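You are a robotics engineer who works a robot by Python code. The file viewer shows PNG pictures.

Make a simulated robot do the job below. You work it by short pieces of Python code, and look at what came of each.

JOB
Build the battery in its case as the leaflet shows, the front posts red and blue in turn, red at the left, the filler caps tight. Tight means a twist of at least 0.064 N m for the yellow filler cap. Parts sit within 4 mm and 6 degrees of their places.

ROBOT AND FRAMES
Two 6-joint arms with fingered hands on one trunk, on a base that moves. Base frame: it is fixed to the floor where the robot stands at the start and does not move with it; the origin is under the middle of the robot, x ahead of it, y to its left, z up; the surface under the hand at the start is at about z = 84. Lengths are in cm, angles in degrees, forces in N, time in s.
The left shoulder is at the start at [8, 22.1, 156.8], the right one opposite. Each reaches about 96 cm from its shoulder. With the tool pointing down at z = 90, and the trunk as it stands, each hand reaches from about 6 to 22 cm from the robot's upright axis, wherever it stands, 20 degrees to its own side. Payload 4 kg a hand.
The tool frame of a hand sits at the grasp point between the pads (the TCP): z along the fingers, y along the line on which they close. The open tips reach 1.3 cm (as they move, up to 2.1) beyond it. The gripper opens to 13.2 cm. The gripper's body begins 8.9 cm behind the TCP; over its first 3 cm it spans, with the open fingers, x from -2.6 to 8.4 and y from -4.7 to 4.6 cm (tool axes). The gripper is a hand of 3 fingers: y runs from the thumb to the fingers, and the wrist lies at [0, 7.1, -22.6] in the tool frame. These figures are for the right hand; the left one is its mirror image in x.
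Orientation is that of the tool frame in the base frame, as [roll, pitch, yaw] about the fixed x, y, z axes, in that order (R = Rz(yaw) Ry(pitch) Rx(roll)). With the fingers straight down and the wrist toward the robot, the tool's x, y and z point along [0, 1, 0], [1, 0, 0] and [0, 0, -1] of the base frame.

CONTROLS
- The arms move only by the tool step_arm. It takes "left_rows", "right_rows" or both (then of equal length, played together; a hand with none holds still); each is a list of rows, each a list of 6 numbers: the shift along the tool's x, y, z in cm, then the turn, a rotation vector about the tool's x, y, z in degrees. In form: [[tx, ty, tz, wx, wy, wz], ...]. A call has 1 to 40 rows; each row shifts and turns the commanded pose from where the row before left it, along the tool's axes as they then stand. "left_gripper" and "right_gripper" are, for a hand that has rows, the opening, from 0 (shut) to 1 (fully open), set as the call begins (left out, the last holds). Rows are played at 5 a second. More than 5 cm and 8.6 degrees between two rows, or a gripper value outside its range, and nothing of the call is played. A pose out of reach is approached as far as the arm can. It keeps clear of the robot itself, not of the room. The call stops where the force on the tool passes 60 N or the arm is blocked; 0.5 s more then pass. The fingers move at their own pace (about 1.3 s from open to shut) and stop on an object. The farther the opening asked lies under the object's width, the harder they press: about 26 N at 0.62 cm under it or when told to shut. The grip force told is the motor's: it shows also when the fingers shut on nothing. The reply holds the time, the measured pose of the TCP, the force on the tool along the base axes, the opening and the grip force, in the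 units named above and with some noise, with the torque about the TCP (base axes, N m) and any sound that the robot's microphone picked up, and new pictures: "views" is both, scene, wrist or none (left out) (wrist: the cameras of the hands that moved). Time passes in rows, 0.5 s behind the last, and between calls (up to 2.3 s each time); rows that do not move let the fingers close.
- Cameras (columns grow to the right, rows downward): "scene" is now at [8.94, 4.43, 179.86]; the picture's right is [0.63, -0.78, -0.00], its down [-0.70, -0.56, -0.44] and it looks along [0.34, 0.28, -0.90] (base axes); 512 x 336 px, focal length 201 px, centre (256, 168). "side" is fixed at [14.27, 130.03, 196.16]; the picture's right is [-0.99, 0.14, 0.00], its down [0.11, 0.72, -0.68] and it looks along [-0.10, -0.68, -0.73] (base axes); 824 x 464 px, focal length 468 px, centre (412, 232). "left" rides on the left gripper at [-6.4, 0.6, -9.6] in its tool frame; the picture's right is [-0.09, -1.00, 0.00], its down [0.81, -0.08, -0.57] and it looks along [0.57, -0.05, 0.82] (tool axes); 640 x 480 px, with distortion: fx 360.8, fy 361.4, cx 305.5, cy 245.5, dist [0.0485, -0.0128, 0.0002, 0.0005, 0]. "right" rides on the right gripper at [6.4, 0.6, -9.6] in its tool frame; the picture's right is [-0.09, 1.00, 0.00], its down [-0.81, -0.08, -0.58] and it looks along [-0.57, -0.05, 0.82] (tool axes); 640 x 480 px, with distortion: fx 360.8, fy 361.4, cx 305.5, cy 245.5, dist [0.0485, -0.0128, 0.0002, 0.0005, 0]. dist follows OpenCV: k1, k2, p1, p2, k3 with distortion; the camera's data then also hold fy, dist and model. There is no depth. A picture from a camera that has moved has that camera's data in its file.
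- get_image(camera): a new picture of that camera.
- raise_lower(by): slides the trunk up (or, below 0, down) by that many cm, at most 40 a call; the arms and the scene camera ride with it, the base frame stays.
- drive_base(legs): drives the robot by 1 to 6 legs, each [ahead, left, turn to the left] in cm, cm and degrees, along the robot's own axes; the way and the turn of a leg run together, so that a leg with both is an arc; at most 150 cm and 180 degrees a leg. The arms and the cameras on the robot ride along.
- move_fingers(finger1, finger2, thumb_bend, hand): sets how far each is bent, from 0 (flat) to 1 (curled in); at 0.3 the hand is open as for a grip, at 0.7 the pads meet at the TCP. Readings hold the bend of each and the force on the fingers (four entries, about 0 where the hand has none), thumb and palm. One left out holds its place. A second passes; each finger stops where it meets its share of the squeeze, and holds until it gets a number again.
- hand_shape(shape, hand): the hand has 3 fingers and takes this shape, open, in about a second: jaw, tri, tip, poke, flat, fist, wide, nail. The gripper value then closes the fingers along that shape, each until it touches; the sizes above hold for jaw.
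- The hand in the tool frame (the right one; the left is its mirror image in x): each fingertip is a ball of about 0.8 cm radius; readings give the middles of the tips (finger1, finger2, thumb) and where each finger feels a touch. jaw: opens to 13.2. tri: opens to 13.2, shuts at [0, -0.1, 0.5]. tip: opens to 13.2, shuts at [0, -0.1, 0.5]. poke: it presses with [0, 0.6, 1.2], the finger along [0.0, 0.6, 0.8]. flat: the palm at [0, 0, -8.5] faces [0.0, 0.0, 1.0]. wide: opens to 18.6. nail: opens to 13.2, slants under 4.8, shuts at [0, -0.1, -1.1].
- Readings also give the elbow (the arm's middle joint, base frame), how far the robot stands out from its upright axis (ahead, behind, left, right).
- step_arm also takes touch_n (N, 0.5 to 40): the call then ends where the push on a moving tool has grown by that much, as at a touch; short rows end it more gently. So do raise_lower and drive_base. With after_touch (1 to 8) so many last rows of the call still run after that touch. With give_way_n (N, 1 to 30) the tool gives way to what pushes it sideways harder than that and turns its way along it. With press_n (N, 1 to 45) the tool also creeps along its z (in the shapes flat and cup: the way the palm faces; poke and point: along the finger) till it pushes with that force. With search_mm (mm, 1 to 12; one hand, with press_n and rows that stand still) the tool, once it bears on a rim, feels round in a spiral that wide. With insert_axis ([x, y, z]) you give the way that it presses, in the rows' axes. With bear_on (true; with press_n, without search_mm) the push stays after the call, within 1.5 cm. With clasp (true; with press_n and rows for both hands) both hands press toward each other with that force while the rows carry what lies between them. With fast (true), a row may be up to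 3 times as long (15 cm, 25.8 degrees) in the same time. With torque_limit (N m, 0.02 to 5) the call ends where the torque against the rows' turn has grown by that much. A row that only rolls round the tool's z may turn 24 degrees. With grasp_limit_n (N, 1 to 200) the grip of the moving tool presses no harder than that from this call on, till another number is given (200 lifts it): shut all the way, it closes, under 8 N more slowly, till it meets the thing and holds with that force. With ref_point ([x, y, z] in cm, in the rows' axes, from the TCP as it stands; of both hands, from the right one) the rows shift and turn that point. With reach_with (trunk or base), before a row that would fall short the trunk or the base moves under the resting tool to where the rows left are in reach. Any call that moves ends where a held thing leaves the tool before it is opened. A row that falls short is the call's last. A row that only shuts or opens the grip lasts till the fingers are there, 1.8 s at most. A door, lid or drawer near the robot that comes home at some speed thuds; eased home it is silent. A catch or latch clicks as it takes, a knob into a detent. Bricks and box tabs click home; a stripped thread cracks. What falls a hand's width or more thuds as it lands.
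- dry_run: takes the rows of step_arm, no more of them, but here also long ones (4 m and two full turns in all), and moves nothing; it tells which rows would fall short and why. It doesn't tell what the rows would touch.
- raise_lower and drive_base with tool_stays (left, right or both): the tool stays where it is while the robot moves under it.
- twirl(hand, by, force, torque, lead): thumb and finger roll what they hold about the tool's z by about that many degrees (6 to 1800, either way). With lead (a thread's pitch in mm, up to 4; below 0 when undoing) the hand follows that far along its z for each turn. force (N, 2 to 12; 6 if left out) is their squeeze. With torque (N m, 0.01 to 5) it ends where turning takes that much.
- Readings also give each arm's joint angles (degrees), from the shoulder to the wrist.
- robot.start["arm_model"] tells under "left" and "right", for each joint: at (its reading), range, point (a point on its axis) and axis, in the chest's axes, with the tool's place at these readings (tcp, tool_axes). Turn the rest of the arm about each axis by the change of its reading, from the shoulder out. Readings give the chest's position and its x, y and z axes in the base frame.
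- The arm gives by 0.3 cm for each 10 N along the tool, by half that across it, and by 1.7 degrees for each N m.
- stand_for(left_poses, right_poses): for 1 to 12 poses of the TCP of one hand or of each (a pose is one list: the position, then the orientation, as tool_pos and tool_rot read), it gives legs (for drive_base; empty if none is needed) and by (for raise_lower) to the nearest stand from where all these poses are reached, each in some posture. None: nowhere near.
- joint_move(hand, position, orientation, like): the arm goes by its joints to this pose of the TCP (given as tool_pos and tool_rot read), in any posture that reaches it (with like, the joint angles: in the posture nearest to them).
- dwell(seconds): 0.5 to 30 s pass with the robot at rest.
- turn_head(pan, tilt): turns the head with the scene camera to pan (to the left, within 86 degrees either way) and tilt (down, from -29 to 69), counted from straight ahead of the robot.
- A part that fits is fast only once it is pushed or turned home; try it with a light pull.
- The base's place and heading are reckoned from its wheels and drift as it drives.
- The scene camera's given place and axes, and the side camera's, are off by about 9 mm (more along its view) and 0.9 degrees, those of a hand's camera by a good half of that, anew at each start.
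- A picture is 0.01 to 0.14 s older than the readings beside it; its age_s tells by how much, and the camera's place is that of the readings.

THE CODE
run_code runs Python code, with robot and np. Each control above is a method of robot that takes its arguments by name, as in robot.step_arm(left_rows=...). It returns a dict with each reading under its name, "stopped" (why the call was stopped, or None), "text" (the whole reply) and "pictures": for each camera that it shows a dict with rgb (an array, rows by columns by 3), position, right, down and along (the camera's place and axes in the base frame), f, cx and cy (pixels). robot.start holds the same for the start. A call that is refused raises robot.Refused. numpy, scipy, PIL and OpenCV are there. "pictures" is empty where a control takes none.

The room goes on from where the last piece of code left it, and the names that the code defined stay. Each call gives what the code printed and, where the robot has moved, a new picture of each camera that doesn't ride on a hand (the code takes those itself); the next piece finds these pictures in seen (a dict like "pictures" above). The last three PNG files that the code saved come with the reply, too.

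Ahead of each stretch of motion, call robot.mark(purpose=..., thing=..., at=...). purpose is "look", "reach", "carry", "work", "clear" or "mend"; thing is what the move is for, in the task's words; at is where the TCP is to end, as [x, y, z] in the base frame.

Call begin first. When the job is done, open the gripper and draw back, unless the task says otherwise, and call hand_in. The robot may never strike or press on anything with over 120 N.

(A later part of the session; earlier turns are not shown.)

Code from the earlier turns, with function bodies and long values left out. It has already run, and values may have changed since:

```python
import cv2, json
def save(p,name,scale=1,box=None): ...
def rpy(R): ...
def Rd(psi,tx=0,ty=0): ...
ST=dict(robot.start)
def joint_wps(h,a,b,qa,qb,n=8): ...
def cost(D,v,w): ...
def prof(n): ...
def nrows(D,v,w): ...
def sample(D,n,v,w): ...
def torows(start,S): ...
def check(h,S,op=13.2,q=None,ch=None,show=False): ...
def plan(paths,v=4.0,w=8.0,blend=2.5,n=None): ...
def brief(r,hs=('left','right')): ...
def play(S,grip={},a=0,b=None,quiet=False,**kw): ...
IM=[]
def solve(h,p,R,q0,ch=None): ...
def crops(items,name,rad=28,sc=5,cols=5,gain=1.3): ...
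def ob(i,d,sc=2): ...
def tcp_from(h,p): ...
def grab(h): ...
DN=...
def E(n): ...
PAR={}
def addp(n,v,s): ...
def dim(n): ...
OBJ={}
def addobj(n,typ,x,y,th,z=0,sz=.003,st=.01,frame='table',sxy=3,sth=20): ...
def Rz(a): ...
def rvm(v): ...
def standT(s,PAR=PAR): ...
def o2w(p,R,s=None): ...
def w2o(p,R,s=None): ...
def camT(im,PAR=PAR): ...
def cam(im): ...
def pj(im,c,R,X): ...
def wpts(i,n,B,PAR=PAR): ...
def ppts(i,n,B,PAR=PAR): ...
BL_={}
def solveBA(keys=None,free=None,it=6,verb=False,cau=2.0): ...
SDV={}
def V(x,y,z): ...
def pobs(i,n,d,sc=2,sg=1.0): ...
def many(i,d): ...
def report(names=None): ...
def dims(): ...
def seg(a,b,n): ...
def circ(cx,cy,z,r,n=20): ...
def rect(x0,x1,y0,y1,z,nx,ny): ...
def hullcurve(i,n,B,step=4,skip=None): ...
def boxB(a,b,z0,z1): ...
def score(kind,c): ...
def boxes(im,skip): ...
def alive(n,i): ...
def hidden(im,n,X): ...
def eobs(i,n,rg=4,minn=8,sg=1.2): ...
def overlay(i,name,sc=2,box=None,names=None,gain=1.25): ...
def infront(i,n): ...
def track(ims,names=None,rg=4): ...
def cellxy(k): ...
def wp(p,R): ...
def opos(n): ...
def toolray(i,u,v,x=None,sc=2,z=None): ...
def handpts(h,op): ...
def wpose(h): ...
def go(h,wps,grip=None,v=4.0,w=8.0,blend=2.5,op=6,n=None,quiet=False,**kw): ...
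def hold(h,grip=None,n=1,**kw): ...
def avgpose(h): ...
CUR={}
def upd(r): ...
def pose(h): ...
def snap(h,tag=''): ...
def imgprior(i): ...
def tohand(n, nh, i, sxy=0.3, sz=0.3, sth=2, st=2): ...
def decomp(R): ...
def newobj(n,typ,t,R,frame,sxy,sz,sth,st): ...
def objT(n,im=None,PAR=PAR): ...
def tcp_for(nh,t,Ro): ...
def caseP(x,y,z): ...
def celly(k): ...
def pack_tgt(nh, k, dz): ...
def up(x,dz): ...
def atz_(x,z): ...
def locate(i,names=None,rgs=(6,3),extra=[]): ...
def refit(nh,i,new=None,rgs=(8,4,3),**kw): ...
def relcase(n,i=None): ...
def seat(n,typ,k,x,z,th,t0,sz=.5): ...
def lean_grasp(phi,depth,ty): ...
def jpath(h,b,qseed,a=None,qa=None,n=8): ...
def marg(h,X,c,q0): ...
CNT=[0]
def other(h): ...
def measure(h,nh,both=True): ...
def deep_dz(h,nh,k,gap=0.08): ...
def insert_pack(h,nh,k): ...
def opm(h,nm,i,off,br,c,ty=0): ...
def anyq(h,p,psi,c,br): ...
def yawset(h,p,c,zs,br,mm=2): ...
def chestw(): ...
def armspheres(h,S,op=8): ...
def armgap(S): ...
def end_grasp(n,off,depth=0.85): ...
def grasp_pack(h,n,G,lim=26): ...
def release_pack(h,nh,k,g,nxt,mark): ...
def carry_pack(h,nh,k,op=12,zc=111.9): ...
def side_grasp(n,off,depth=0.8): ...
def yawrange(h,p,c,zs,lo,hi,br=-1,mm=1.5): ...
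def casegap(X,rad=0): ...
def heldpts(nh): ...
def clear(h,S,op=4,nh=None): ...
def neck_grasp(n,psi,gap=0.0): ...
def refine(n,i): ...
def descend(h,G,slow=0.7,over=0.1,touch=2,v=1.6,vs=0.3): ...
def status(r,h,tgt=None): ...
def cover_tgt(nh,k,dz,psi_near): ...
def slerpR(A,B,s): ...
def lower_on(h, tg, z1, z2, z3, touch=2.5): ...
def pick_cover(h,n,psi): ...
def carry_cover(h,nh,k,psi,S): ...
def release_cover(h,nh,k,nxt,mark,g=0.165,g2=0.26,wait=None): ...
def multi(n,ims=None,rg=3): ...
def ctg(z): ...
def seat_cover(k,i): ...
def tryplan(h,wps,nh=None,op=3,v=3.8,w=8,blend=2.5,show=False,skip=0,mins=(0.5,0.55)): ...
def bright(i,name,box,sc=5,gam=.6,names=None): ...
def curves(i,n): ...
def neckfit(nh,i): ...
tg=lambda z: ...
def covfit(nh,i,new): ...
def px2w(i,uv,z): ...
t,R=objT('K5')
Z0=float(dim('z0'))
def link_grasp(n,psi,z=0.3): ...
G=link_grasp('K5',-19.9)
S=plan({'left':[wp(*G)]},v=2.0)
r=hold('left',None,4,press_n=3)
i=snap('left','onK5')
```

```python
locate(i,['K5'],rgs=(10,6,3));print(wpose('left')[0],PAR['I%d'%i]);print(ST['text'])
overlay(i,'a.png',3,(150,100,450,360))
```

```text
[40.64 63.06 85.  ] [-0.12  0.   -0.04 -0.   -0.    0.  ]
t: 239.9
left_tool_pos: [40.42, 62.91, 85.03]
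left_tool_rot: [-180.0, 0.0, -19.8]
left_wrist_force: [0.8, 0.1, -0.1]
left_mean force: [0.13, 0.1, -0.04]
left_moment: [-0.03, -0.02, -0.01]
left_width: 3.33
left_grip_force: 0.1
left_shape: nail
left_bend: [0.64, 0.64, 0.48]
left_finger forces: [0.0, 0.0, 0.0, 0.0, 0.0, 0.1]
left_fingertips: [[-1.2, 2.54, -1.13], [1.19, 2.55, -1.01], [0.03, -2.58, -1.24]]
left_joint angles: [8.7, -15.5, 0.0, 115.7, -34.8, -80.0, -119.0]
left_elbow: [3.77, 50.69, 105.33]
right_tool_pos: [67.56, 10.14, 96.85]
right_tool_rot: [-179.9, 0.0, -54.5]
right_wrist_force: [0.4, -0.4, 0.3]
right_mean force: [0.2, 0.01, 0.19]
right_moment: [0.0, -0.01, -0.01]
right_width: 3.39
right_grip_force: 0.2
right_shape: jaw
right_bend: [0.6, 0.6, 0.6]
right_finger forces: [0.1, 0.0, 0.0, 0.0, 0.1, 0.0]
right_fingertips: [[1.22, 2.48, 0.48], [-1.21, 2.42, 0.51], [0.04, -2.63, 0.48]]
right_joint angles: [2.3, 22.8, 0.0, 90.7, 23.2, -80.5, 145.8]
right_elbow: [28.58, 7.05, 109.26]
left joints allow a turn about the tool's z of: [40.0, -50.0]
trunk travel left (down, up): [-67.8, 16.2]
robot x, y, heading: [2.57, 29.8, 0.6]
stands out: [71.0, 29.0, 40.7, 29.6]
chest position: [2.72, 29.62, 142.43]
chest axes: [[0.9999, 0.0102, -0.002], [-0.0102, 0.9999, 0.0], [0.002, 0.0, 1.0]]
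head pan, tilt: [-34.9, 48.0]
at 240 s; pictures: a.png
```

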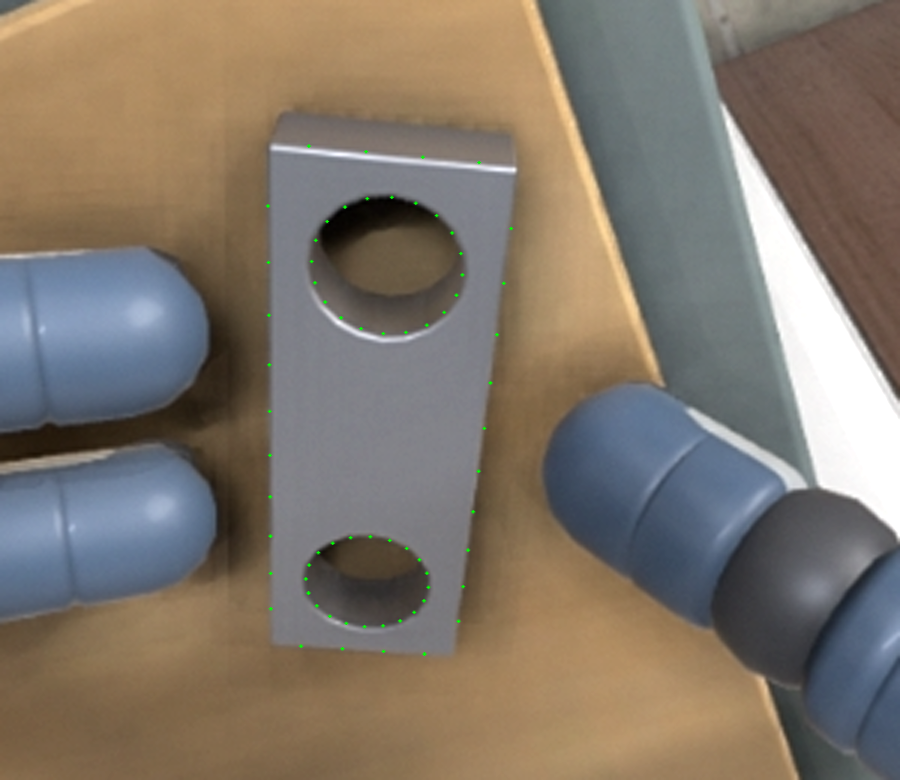

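```python
r=hold('left',None,3,press_n=3);print(ST['left_fingertips'],ST['left_finger forces'])
r=hold('left',0.0,5,press_n=3,grasp_limit_n=6);print(ST['left_fingertips'],ST['left_finger forces'],ST.get('left_touch'))
j=snap('left','heldK5');tohand('K5','K5h',j,st=1.5,sth=3,sz=.1);nh=refit('K5h',j,rgs=(10,6,3));t,R=objT(nh,IM[j]);print(t,np.round(decomp(R),2),wpose('left')[0])
overlay(j,'a.png',3,(150,100,450,360))
```

```text
left [40.65 63.11 84.92] rpy [-179.9   -0.1  -19.8] F [0.5, 2.0, 3.4] M [0.07, -0.04, 0.04] w 3.38 g 0.0
   left_mean force [0.0, 0.49, 0.59]
   left_touch [None, None, [0.05, -2.55, -0.04]]
[[-1.2, 2.54, -1.13], [1.19, 2.55, -1.01], [0.03, -2.58, -1.24]] [0.0, 0.0, 0.0, 0.1, 2.7, 0.0]
left [40.73 63.08 84.78] rpy [-179.8   -0.1  -19.8] F [0.5, -0.2, 3.2] M [0.04, 0.02, 0.0] w 1.95 g 5.9
   left_mean force [0.84, 0.93, 2.04]
   left_touch [[-1.21, 1.06, -1.09], [1.2, 1.09, -1.16], [-0.02, -1.29, -0.79]]
[[-1.22, 1.74, -1.04], [1.22, 1.68, -1.06], [0.03, -1.79, -1.3]] [2.4, 2.5, 0.0, 0.0, 8.0, 0.0] [[-1.21, 1.06, -1.09], [1.2, 1.09, -1.16], [-0.02, -1.29, -0.79]]
OK5h [ 0.06  0.04  0.47  0.   -0.14  0.08] +- [0.04 0.02 0.06 0.28 1.21 0.6 ]
[40.8  63.09 85.25] [-19.82   0.04  -0.04] [40.73 63.08 84.78]
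at 243 s; pictures: scene, side, a.png
```

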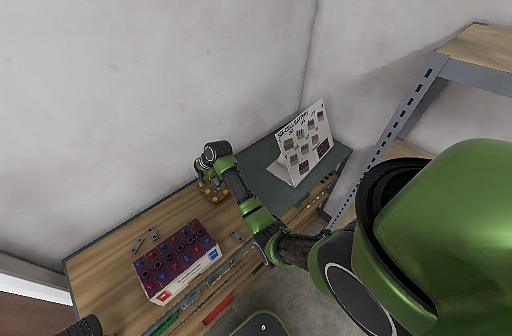

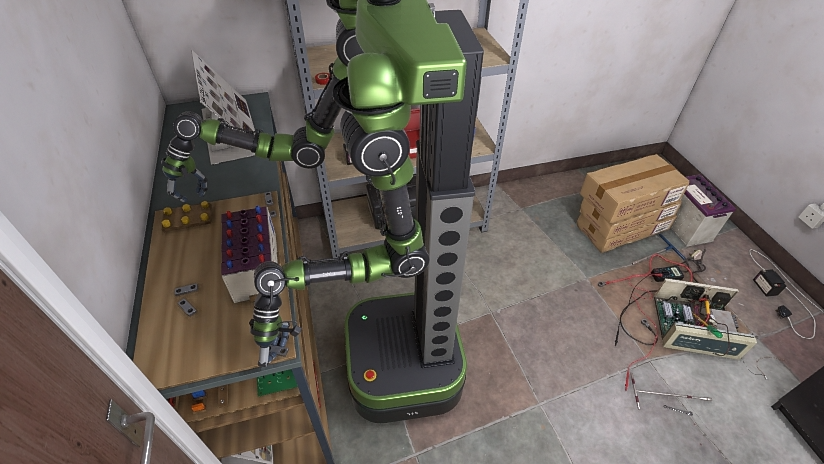

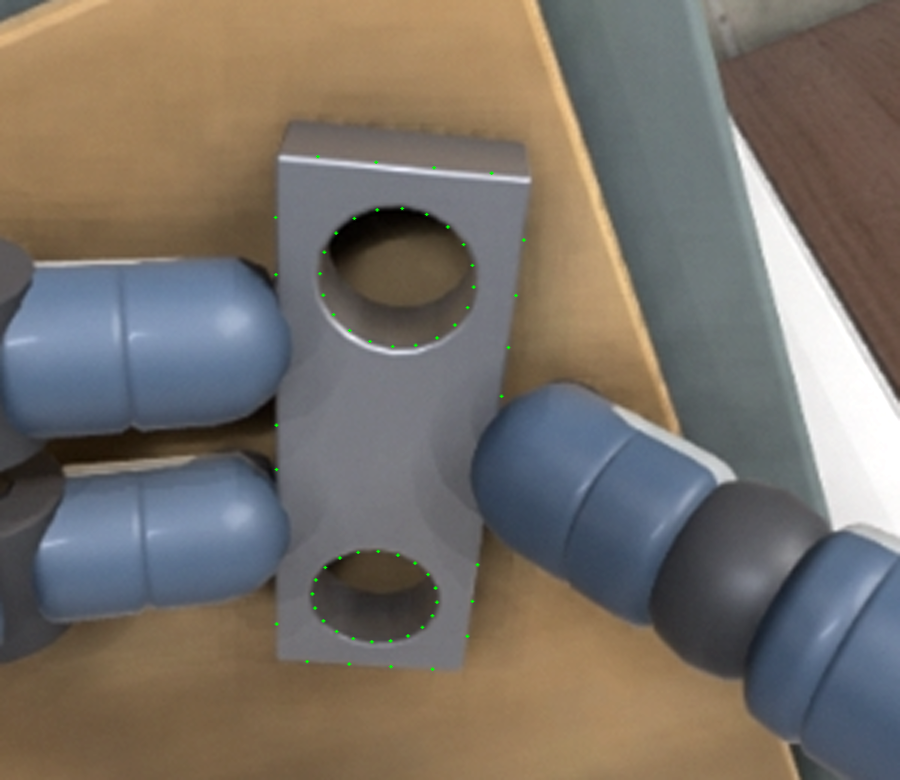

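```python
print('distal joint',toolray(i,185,378,x=-2.1),'thumb joint',toolray(i,840,595,x=0),'thumb mid',toolray(i,1160,695,x=-1.1))
def link_tgt(nh,x,y,dz,psi=None):
    # link bottom dz over the cover top, middle at case-local (x,y)
    t=caseP(x,y,12.83+dz);th=PAR['Ocase'][3]-90
    return tcp_for(nh,t,Rz(th))
T=link_tgt(nh,4.2,7.98,3.1);print(T[0],rpy(T[1]))
robot.mark(purpose='carry',thing='link for back posts 1-2',at=list(np.round(wp(*link_tgt(nh,4.2,7.98,0.9))[0],1)))
r=upd(robot.step_arm(left_rows=[[0,0,-.5,0,0,0],[0,0,-.8,0,0,0],[0,0,-.8,0,0,0],[0,0,-.8,0,0,0]]));status(r,'left');print(ST['left_fingertips'],ST['left_finger forces'],ST.get('left_touch'))
j=snap('left','liftK5');CNT[0]+=1;nh=refit(nh,j,'K5h_%d'%CNT[0],rgs=(8,5,3));overlay(j,'a.png',3,(150,100,450,360))
```

```text
distal joint [-2.1   4.43 -2.14] thumb joint [ 0.   -4.01 -2.82] thumb mid [-1.1  -6.35 -5.15]
[ 51.64  41.16 100.68] [-179.86   -0.08  -82.79]
left [40.62 63.   86.  ] rpy [-180.     0.   -19.9] F [0.5, -0.8, 0.3] M [-0.02, -0.01, -0.01] w 0.43 g 0.2
  STOPPED stopped in row 4 (left hand): the held thing left the tool; the commanded pose is now the measured one
[[-1.23, 1.01, -0.95], [1.23, 1.14, -1.02], [0.01, -1.19, -1.17]] [0.0, 0.0, 0.0, 0.1, 0.0, 0.1] [[-1.21, 1.06, -1.09], [1.2, 1.09, -1.16], [-0.02, -1.29, -0.79]]
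OK5h_16 [ 0.04  0.03  0.52 -1.33 -0.07 -0.56] +- [0.06 0.05 0.08 1.16 1.47 1.13]
at 244 s; pictures: scene, side, a.png
```

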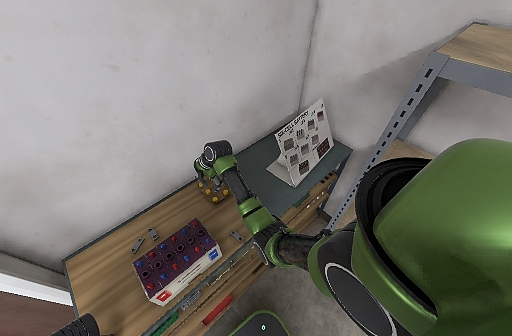

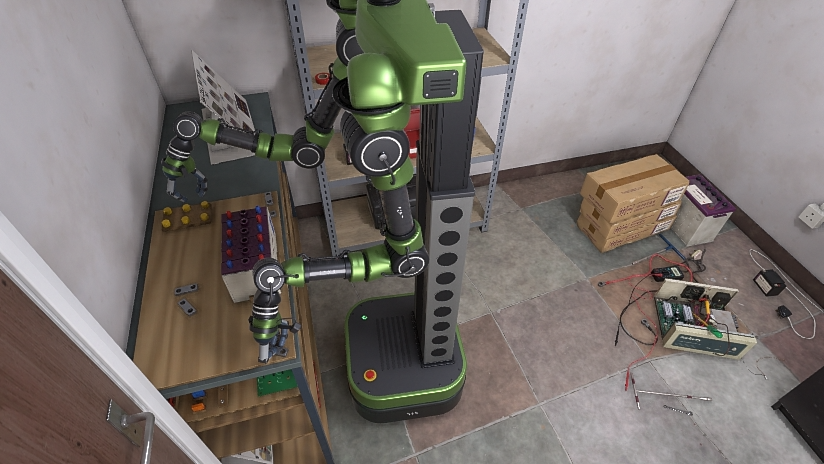

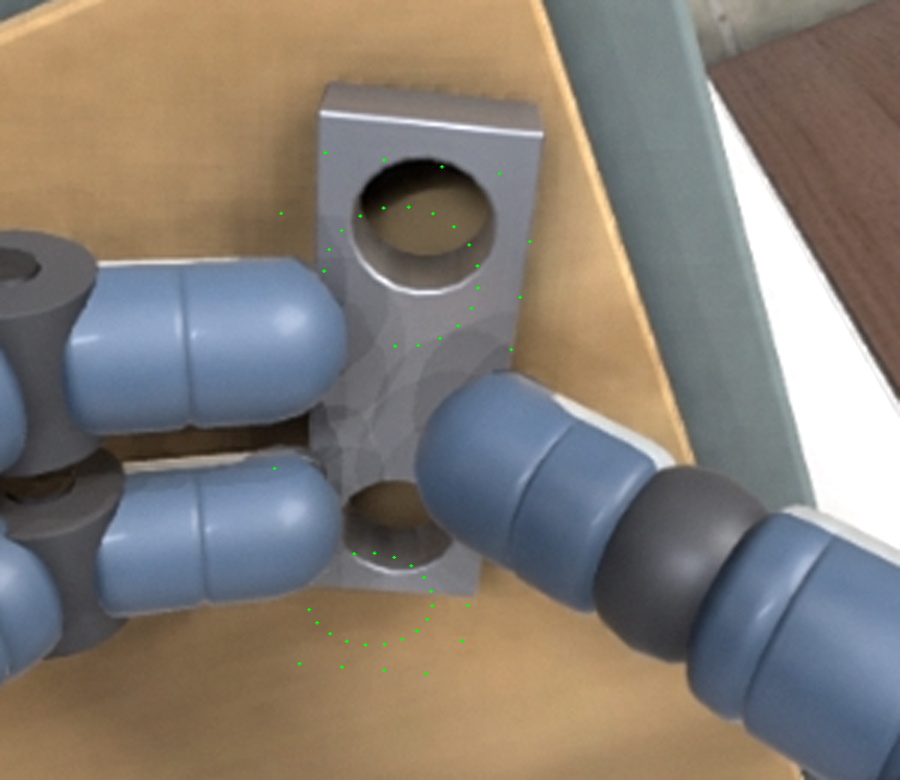

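```python
for n in ['C3h','C6h','C5h','C4h','C1h','C2h']: print(n,OBJ[n],np.round(PAR['O'+n],2),IM[OBJ[n]['ref']]['tips'].tolist())
print(PAR['mleft'],SDV.get('mleft'),PAR['mright'])
def tipproj(i):
    im=IM[i];c,Rc,p,R=camT(im);return pj(im,c,Rc,p+im['tips']@R.T),((p+im['tips']@R.T-c)@Rc)[:,2]
def tipview(i,box=(180,150,420,330),sc=4,gam=.7):
    im=IM[i];v=cv2.resize((255*(im['rgb']/255)**gam).astype('uint8')[box[1]:box[3],box[0]:box[2]],None,fx=sc,fy=sc,interpolation=cv2.INTER_CUBIC).copy()
    uv,d=tipproj(i)
    for u,z in zip(uv,d):
        q=tuple(np.round((u-box[:2]+.5)*sc).astype(int).tolist());cv2.circle(v,q,3,(255,0,0),-1);cv2.circle(v,q,int(.8*361/z*sc),(255,255,0),1)
    return v
save(np.vstack([tipview(83),tipview(82)]),'a.png')
ii=[m['id'] for m in IM if m['h']=='left' and m['tag'].startswith('held')];print([(k,IM[k]['tag']) for k in ii])
save(np.vstack([tipview(OBJ['C3h']['ref']),tipview(OBJ['C6h']['ref'])]),'b.png')
```

```text
C3h {'typ': 'cover', 'frame': 'tool', 't0': 49, 'h': 'right', 'ref': 49, 't1': 50} [-0.01 -0.22 -1.99 61.11  0.22  0.61] [[1.15, 1.46, 0.54], [-1.21, 1.44, 0.51], [0.07, -1.51, 0.36]]
C6h {'typ': 'cover', 'frame': 'tool', 't0': 56, 'h': 'left', 'ref': 56, 't1': 57} [ 0.1  -0.2  -2.01 90.89  0.14 -0.29] [[-1.2, 1.4, 0.48], [1.26, 1.61, 0.54], [0.01, -1.67, 0.4]]
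C5h {'typ': 'cover', 'frame': 'tool', 't0': 61, 'h': 'left', 'ref': 61, 't1': 62} [ 0.01 -0.2  -2.   89.96  0.03  0.08] [[-1.17, 1.55, 0.45], [1.21, 1.61, 0.55], [0.0, -1.56, 0.45]]
C4h {'typ': 'cover', 'frame': 'tool', 't0': 67, 'h': 'left', 'ref': 67, 't1': 70} [-0.04 -0.12 -2.   89.89 -0.04  0.03] [[-1.18, 1.43, 0.58], [1.15, 1.52, 0.55], [-0.02, -1.76, 0.32]]
C1h {'typ': 'cover', 'frame': 'tool', 't0': 68, 'h': 'right', 'ref': 69, 't1': 69} [  0.1   -0.09  -2.03 162.53  -0.46   0.04] [[1.26, 1.44, 0.46], [-1.25, 1.15, 0.39], [0.03, -1.67, 0.32]]
C2h {'typ': 'cover', 'frame': 'tool', 't0': 74, 'h': 'left', 'ref': 74, 't1': 75} [ -0.08  -0.27  -1.98 115.28   0.33  -0.8 ] [[-1.23, 1.53, 0.51], [1.26, 1.45, 0.51], [0.03, -1.44, 0.33]]
[-0.2  -0.77 -0.43  0.4   0.49 -0.42] [0.04 0.04 0.07 0.04 0.04 0.06] [-0.14 -0.25 -0.19  0.03  0.36 -0.12]
[(22, 'heldP6'), (26, 'held'), (33, 'heldP3'), (34, 'held'), (36, 'heldP5'), (37, 'held'), (39, 'heldP2'), (40, 'held'), (56, 'heldC6'), (57, 'held'), (58, 'held'), (61, 'heldC5'), (62, 'held'), (63, 'held'), (64, 'held'), (67, 'heldC4'), (70, 'held'), (71, 'held'), (74, 'heldC2'), (75, 'held'), (83, 'heldK5')]
at 244 s; pictures: a.png, b.png
```

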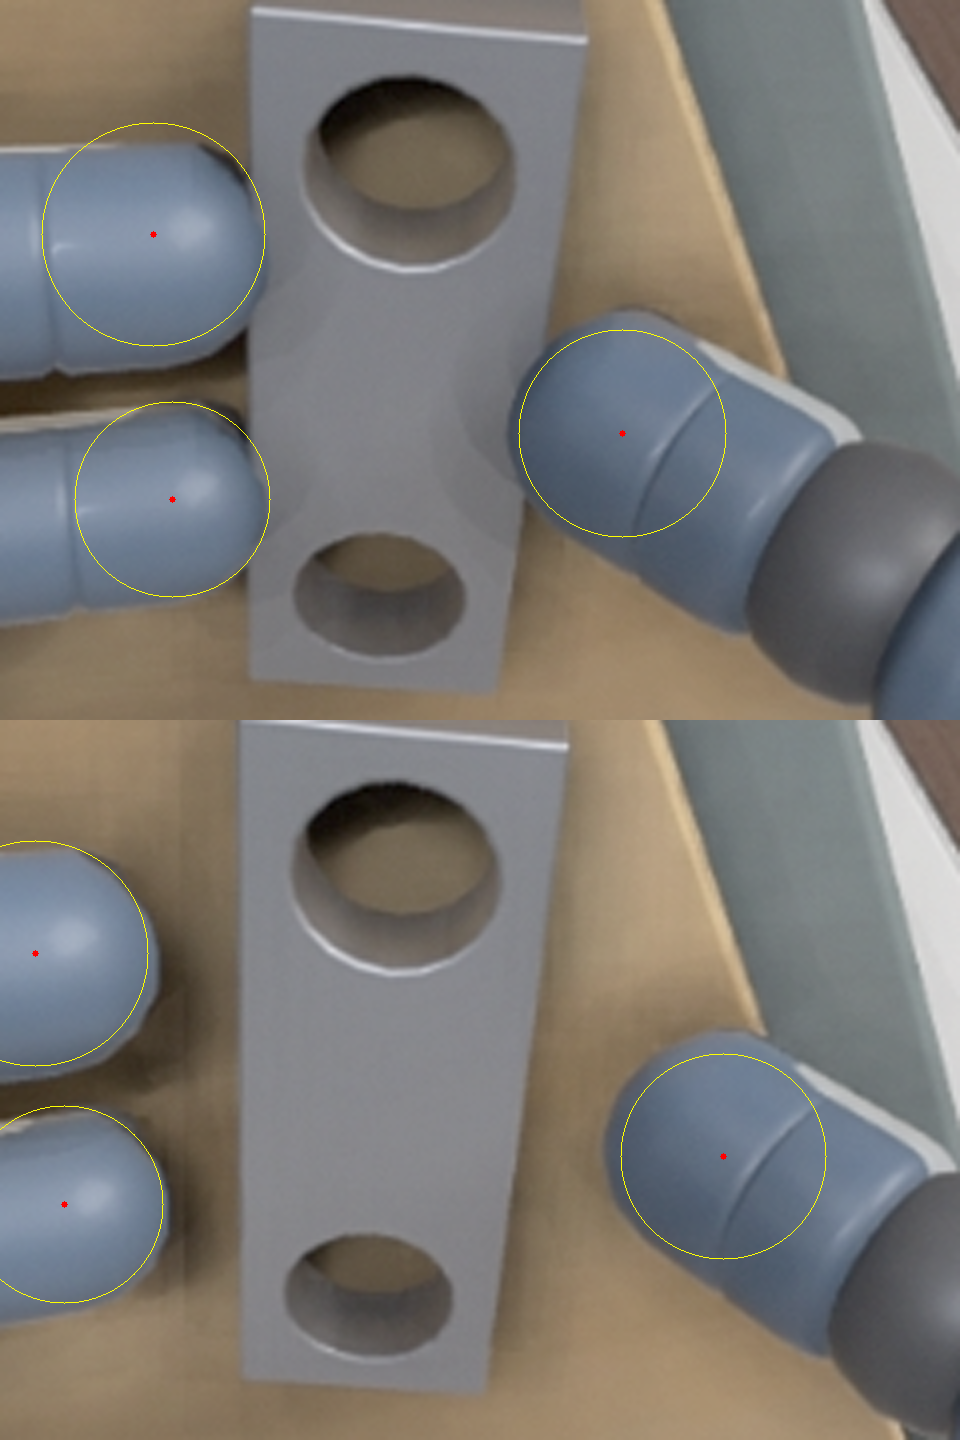

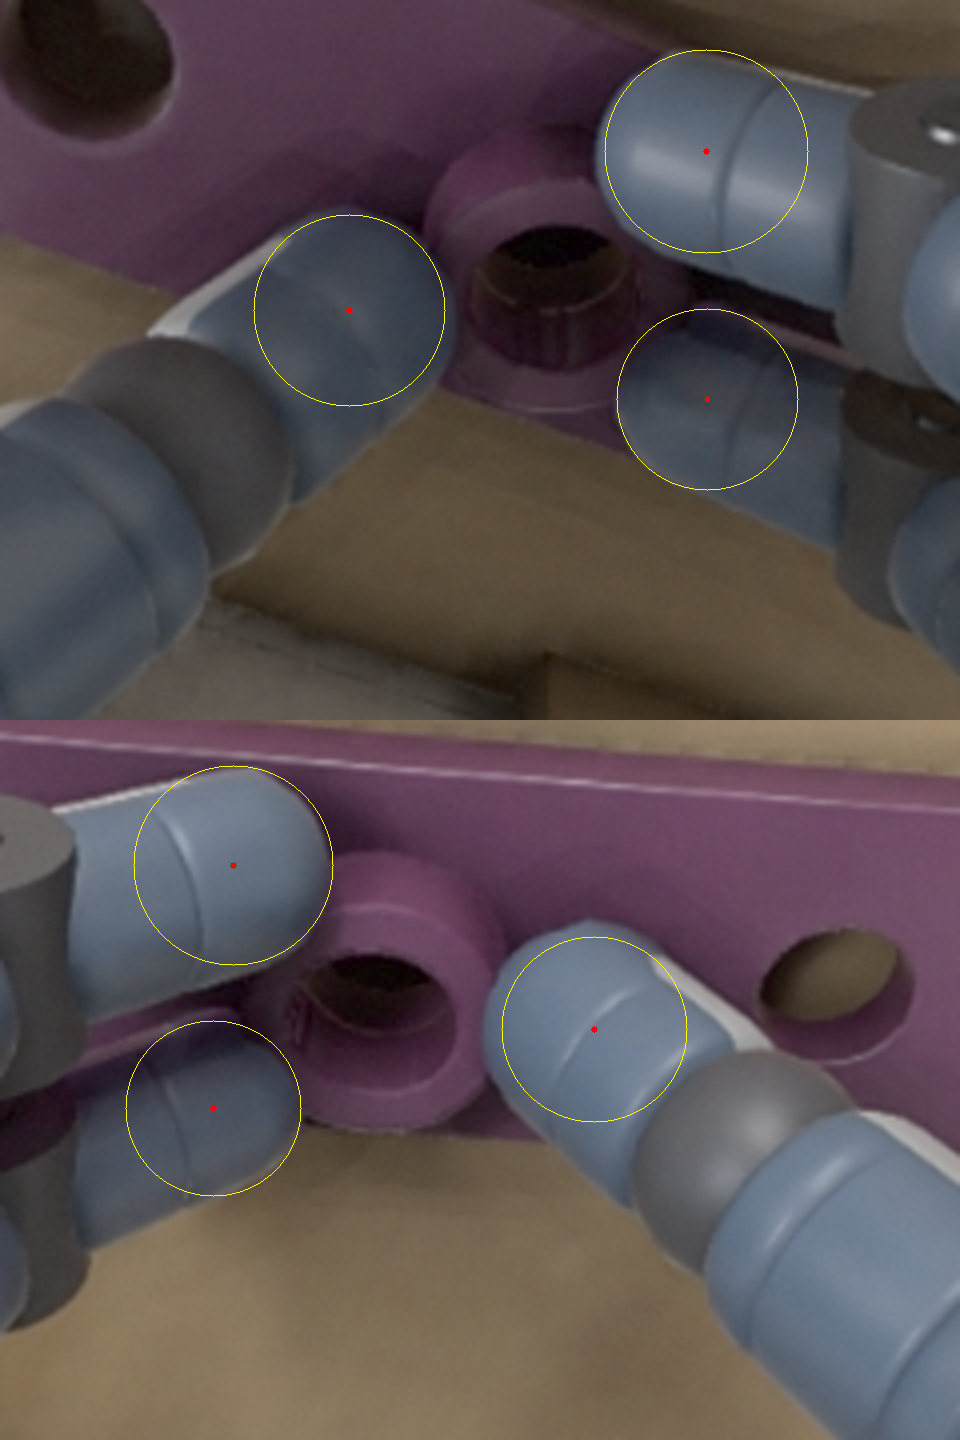

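```python
def tr(i,u,v,x,sc=4,o=(180,150)): return toolray(i,(u+.5)/sc-.5+o[0],(v+.5)/sc-.5+o[1],x=x,sc=1)
print(tr(83,410,268,-1.24),tr(83,410,210,-1.24))
print(tr(83,380,657,2.76),tr(83,380,591,2.76))
print(tr(83,400,170/3*4-200+133.3-133.3,-3.04,sc=4))
print(toolray(83,(405+.5)/3-.5+150,(168+.5)/3-.5+100,x=-3.04,sc=1),toolray(83,(405+.5)/3-.5+150,(133+.5)/3-.5+100,x=-3.04,sc=1))
# where the link lies now
OBJ['K5h_16']['t1']=84;OBJ['K5h_16']['t0']=85;OBJ['K5h']['t1']=84
BL_.pop(('e',84,'K5h_16'),None)
a=px2w(84,(150+423/3,100+226/3),85.91);b=px2w(84,(150+398/3,100+527/3),85.91);print(a,b,np.linalg.norm(a-b))
th=np.degrees(np.arctan2(*(b-a)[1::-1]));m=(a+b)/2
OBJ['K5b']=dict(typ='link',frame='table',t0=84);addp('OK5b',[m[0],m[1],0,th,0,0],[.3,.3,.01,3,.05,.05]);refit('K5b',84,rgs=(6,4,3));overlay(84,'a.png',3,(150,100,450,360),names=['K5b'])
```

```text
[-1.24 -0.1  -1.25] [-1.24 -0.06 -0.41]
[ 2.76 -0.08 -1.17] [ 2.76 -0.03 -0.36]
[-3.04  0.08 -1.33]
[-3.04 -0.05 -1.25] [-3.04 -0.01 -0.44]
[38.92 63.89 85.91] [42.66 62.54 85.91] 3.98205445987819
OK5b [ 40.78  63.21  -0.   -20.17   0.     0.01] +- [0.01 0.02 0.01 0.45 0.05 0.05]
at 244 s; pictures: a.png
```

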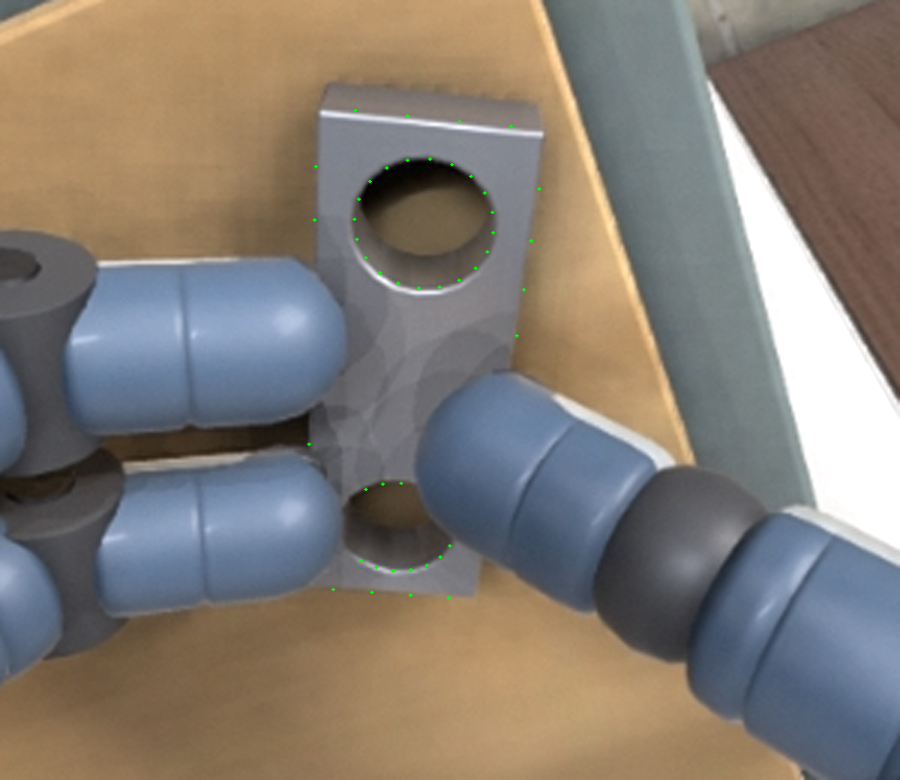

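```python
ZT=85.10
def link_grasp(n,psi,z=1.3):
    t,th=opos(n); R=Rd(psi); return np.array([t[0],t[1],ZT+z]),R
G=link_grasp('K5b',-20.1)
robot.mark(purpose='mend',thing='link for back posts 1-2',at=list(np.round(wp(*G)[0],1)))
r=go('left',[up(G,2.0)],v=1.5)
r=upd(robot.hand_shape(shape='jaw',hand='left'));status(r,'left');print(ST['left_fingertips'])
r=hold('left',0.225,1,grasp_limit_n=14);print(ST['left_fingertips'])
i=snap('left','overK5');locate(i,['K5b'],rgs=(10,6,3));print(wpose('left')[0]);overlay(i,'a.png',3,(150,60,450,320),names=['K5b'])
```

```text
left [40.72 63.29 88.55] rpy [-180.     0.1  -19.9] F [0.1, 0.2, 0.2] M [-0.01, 0.03, 0.0] w 0.00 g 6.1 err [-0.06  0.09  0.15] [0.  0.1 0.2]
left [40.73 63.28 88.55] rpy [-180.     0.1  -19.9] F [-0.1, 0.5, 0.1] M [0.02, 0.0, 0.02] w 13.14 g 0.1
[[-1.22, 7.14, 0.55], [1.22, 7.13, 0.67], [-0.09, -7.35, 0.5]]
left [40.73 63.28 88.55] rpy [-180.     0.1  -19.9] F [0.3, -0.2, 0.6] M [-0.01, 0.04, -0.01] w 2.82 g 0.0
   left_mean force [0.05, 0.0, 0.04]
[[-1.19, 2.2, 0.58], [1.22, 2.25, 0.51], [0.03, -2.33, 0.37]]
[40.73 63.25 88.55]
at 248 s; pictures: scene, side, a.png
```

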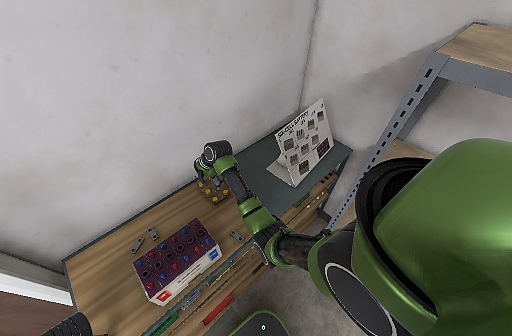

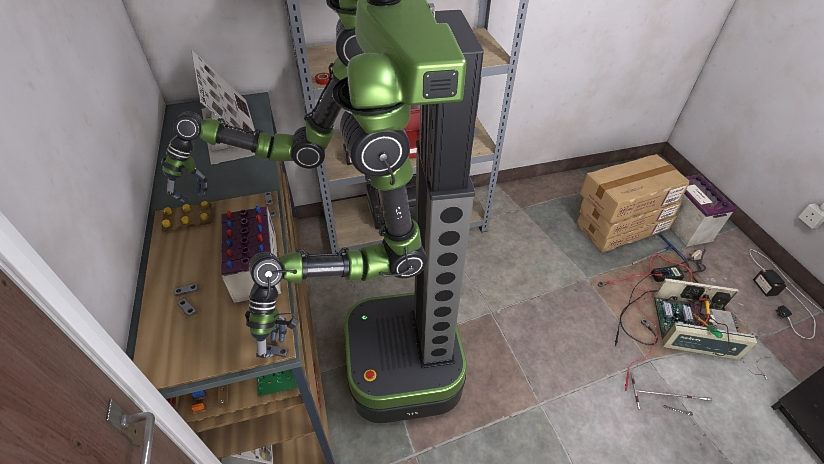

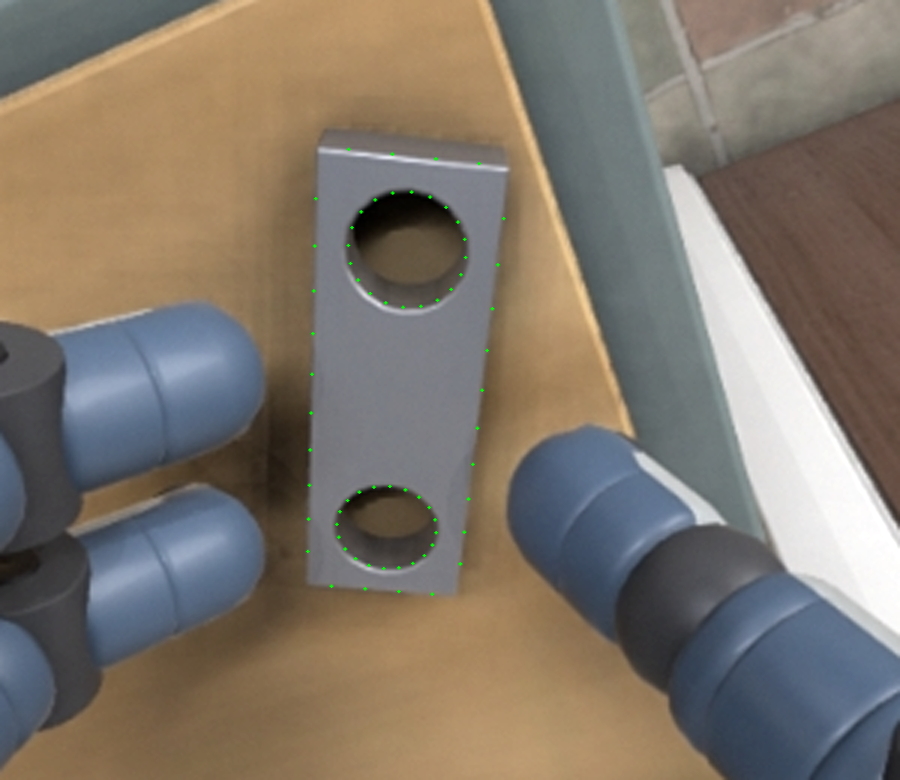

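```python
def link_grasp(n,psi,z=1.3,tilt=-2):
    t,th=opos(n); R=Rd(psi)@rvm(np.array([tilt,0,0.])); return np.array([t[0],t[1],ZT+z])+Rd(psi)[:,1]*(-.03),R
print(np.round(rvm(np.array([-2,0,0.]))@[0,-2,0],3))
G=link_grasp('K5b',-20.1)
r=go('left',[G],v=1.2)
r=hold('left',None,4,press_n=8);print(ST['left_fingertips'],ST['left_finger forces'],ST.get('left_touch'))
r=hold('left',0.0,4,press_n=8,grasp_limit_n=14);print(ST['left_fingertips'],ST['left_finger forces'],ST.get('left_touch'))
j=snap('left','heldK5');locate(j,['K5b'],rgs=(10,6,3));tohand('K5b','K5bh',j,st=1.5,sth=3,sz=.1);nh=refit('K5bh',j,rgs=(6,3));t,R=objT(nh,IM[j]);print(t,np.round(decomp(R),2),wpose('left')[0])
save(tipview(j),'a.png')
```

```text
[ 0.   -2.    0.07]
left [41.01 63.25 86.53] rpy [178.2  -0.1 -20.3] F [-0.2, -0.4, 6.2] M [0.11, -0.02, -0.01] w 2.96 g 0.1 err [0.22 0.01 0.13] [ 0.2 -0.2 -0.2]
   left_touch [None, None, [-0.06, -2.52, 1.4]]
left [40.99 63.32 86.43] rpy [178.4  -0.1 -20.2] F [-1.3, -0.1, 7.2] M [0.21, -0.03, -0.02] w 3.00 g 0.1
   left_mean force [-1.03, 0.56, 6.76]
   left_touch [None, None, [-0.1, -2.5, 1.44]]
[[-1.21, 2.21, 0.47], [1.22, 2.25, 0.51], [0.03, -2.33, 0.37]] [0.0, 0.1, 0.0, 0.1, 7.4, 0.0] [None, None, [-0.1, -2.5, 1.44]]
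left [41.05 63.33 86.47] rpy [178.3  -0.2 -20.3] F [0.8, 2.1, 5.0] M [0.04, -0.02, -0.01] w 1.74 g 14.1
   left_mean force [0.97, 5.17, 7.95]
   left_touch [[-1.11, 1.06, 0.62], [1.15, 1.08, 0.71], [-0.03, -1.26, 0.57]]
[[-1.22, 1.66, 0.51], [1.23, 1.59, 0.49], [0.09, -1.77, 0.37]] [6.4, 5.9, 0.1, 0.0, 15.4, 0.1] [[-1.11, 1.06, 0.62], [1.15, 1.08, 0.71], [-0.03, -1.26, 0.57]]
OK5bh [-0.14  0.06 -1.26 -1.72  1.67  0.29] +- [0.04 0.02 0.07 0.31 1.29 0.69]
[40.79 63.24 85.22] [-21.95   0.03   0.08] [40.91 63.16 86.48]
at 252 s; pictures: scene, side, a.png
```

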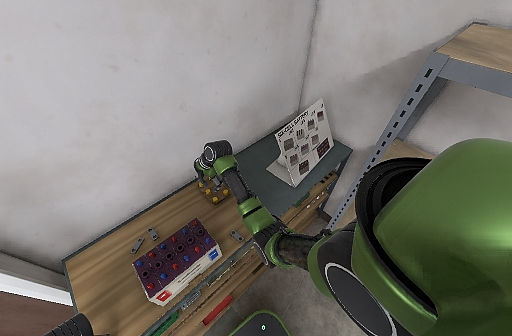

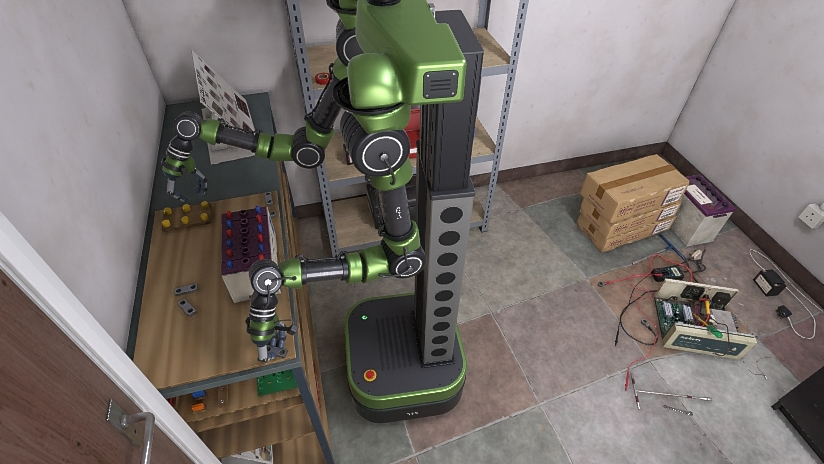

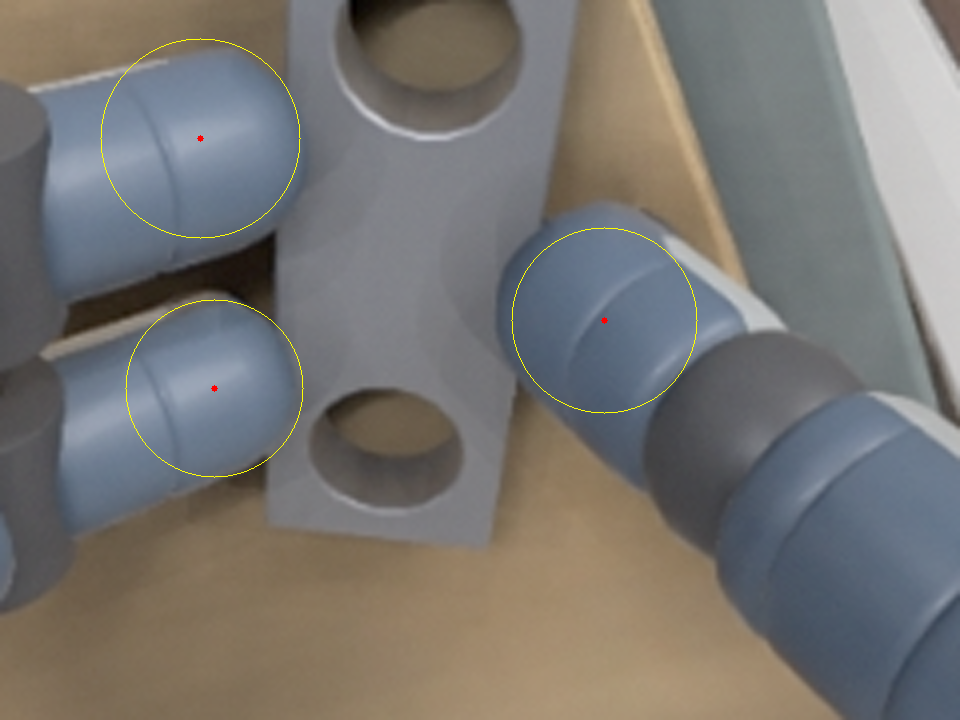

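```python
r=upd(robot.step_arm(left_rows=[[0,0,0,1.7,0,0]]*3+[[0]*6]*2,left_gripper=0.0,grasp_limit_n=2.5,press_n=9,ref_point=[0,-1.9,1.44]));status(r,'left');print(ST['left_fingertips'],ST['left_finger forces'])
r=hold('left',0.0,3,press_n=9,grasp_limit_n=14);print(ST['left_fingertips'],ST['left_finger forces'])
j=snap('left','heldK5');CNT[0]+=1;addp('OK5bh',PAR['OK5bh']+[0,0,.1,0,-4.5,0],[.3,.3,.2,3,2,2]);nh=refit('K5bh',j,'K5bh_%d'%CNT[0],rgs=(8,5,3));t,R=objT(nh,IM[j]);print(t,np.round(decomp(R),2),wpose('left')[0])
save(tipview(j),'a.png');overlay(j,'b.png',3,(150,60,450,320),names=[nh])
```

```text
left [40.94 63.12 86.48] rpy [-176.8   -0.4  -20.2] F [-1.7, 1.3, 10.8] M [-0.03, 0.08, -0.01] w 1.84 g 3.0
   left_mean force [0.27, 1.23, 8.7]
   left_touch [[-1.35, 1.29, 1.01], [0.99, 1.36, 0.99], [0.03, -1.15, 0.61]]
[[-1.17, 1.51, 0.43], [1.18, 1.66, 0.44], [0.06, -1.86, 0.57]] [5.9, 4.5, 0.0, 0.1, 5.8, 0.0]
left [40.94 63.13 86.48] rpy [-176.9   -0.4  -20.3] F [0.1, 0.0, 8.1] M [-0.06, 0.05, 0.03] w 1.90 g 14.2
   left_mean force [-0.36, 0.21, 9.48]
   left_touch [[-1.15, 1.22, 0.77], [1.09, 1.18, 0.73], [0.01, -1.08, 0.58]]
[[-1.17, 1.51, 0.43], [1.18, 1.66, 0.44], [-0.02, -1.65, 0.44]] [10.4, 7.7, 0.0, 0.0, 13.6, 0.0]
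OK5bh_17 [-0.16  0.01 -1.14 -1.7  -2.95  0.69] +- [0.06 0.02 0.09 0.3  1.55 0.85]
[40.82 63.25 85.34] [-21.96   0.23   0.23] [40.94 63.13 86.48]
at 254 s; pictures: scene, side, a.png, b.png
```

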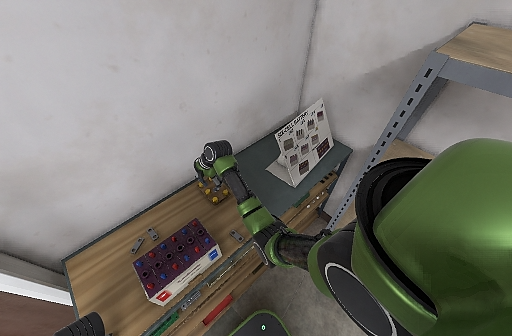

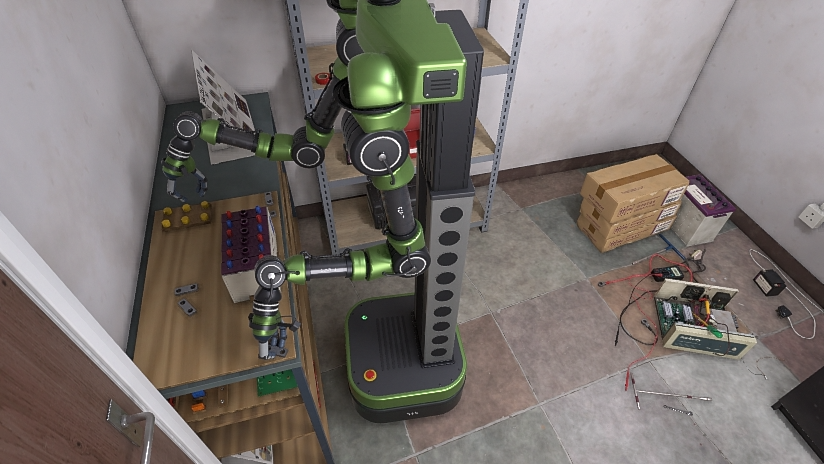

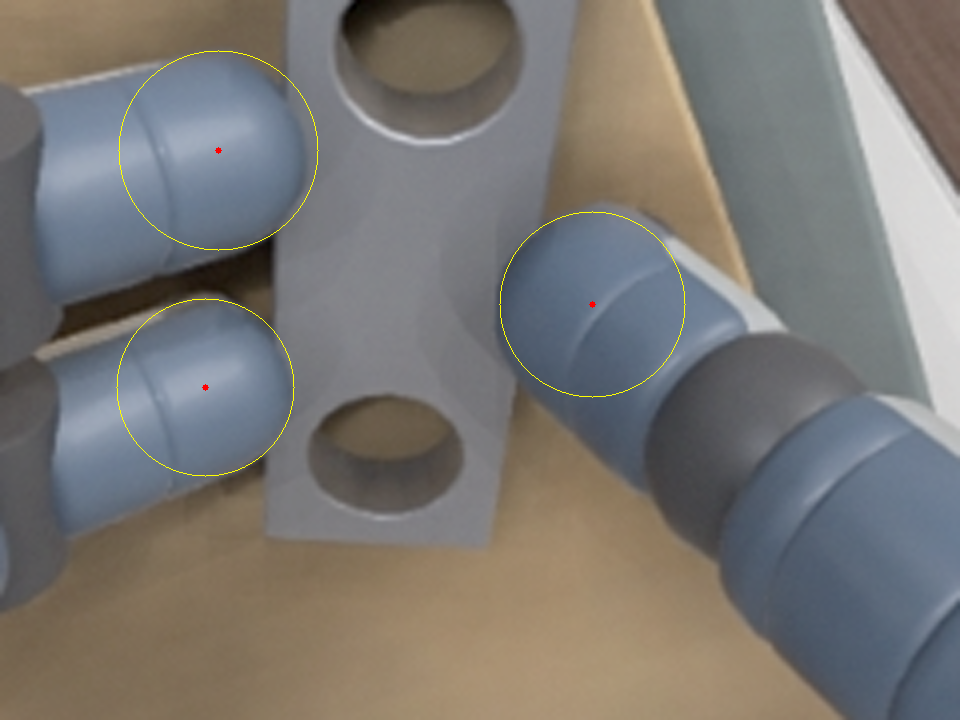

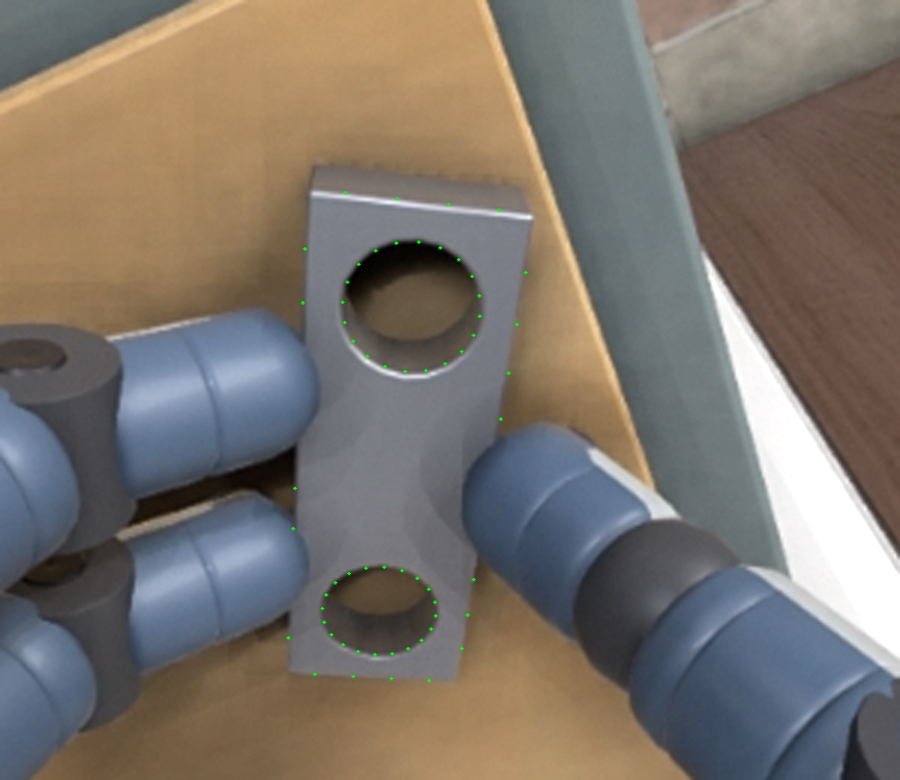

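```python
def link_tgt(nh,x,y,dz):
    # true bottom of the link dz over the cover top; model origin lies 0.12 over the true bottom
    t=caseP(x,y,12.83+.12+dz);th=PAR['Ocase'][3]-90
    return tcp_for(nh,t,Rz(th))
robot.mark(purpose='carry',thing='link for back posts 1-2',at=list(np.round(wp(*link_tgt(nh,4.2,7.98,0))[0],1)))
P0=wpose('left');S={'left':[wp(*up(P0,z)) for z in (.3,.8,1.5,2.3,3.0)]}
r=play(S,quiet=True);status(r,'left');print(ST['left_fingertips'],ST['left_finger forces'])
j=snap('left','liftK5');CNT[0]+=1;nh=refit(nh,j,'K5bh_%d'%CNT[0],rgs=(8,5,3));overlay(j,'a.png',3,(150,60,450,320),names=[nh])
```

```text
left [40.75 63.04 89.1 ] rpy [-176.9   -0.4  -20.2] F [-0.5, 0.4, -1.1] M [-0.01, 0.01, 0.06] w 1.47 g 13.8
   left_touch [[-1.09, 0.68, 0.55], [1.17, 0.81, 0.59], [0.01, -1.33, 1.19]]
[[-1.2, 1.31, 0.39], [1.19, 1.31, 0.46], [-0.07, -1.28, 0.31]] [5.1, 4.6, 0.1, 0.0, 12.2, 0.0]
OK5bh_18 [-0.18  0.16 -1.28  0.48 -5.19  2.59] +- [0.08 0.03 0.13 0.58 1.73 1.09]
at 256 s; pictures: scene, side, a.png
```

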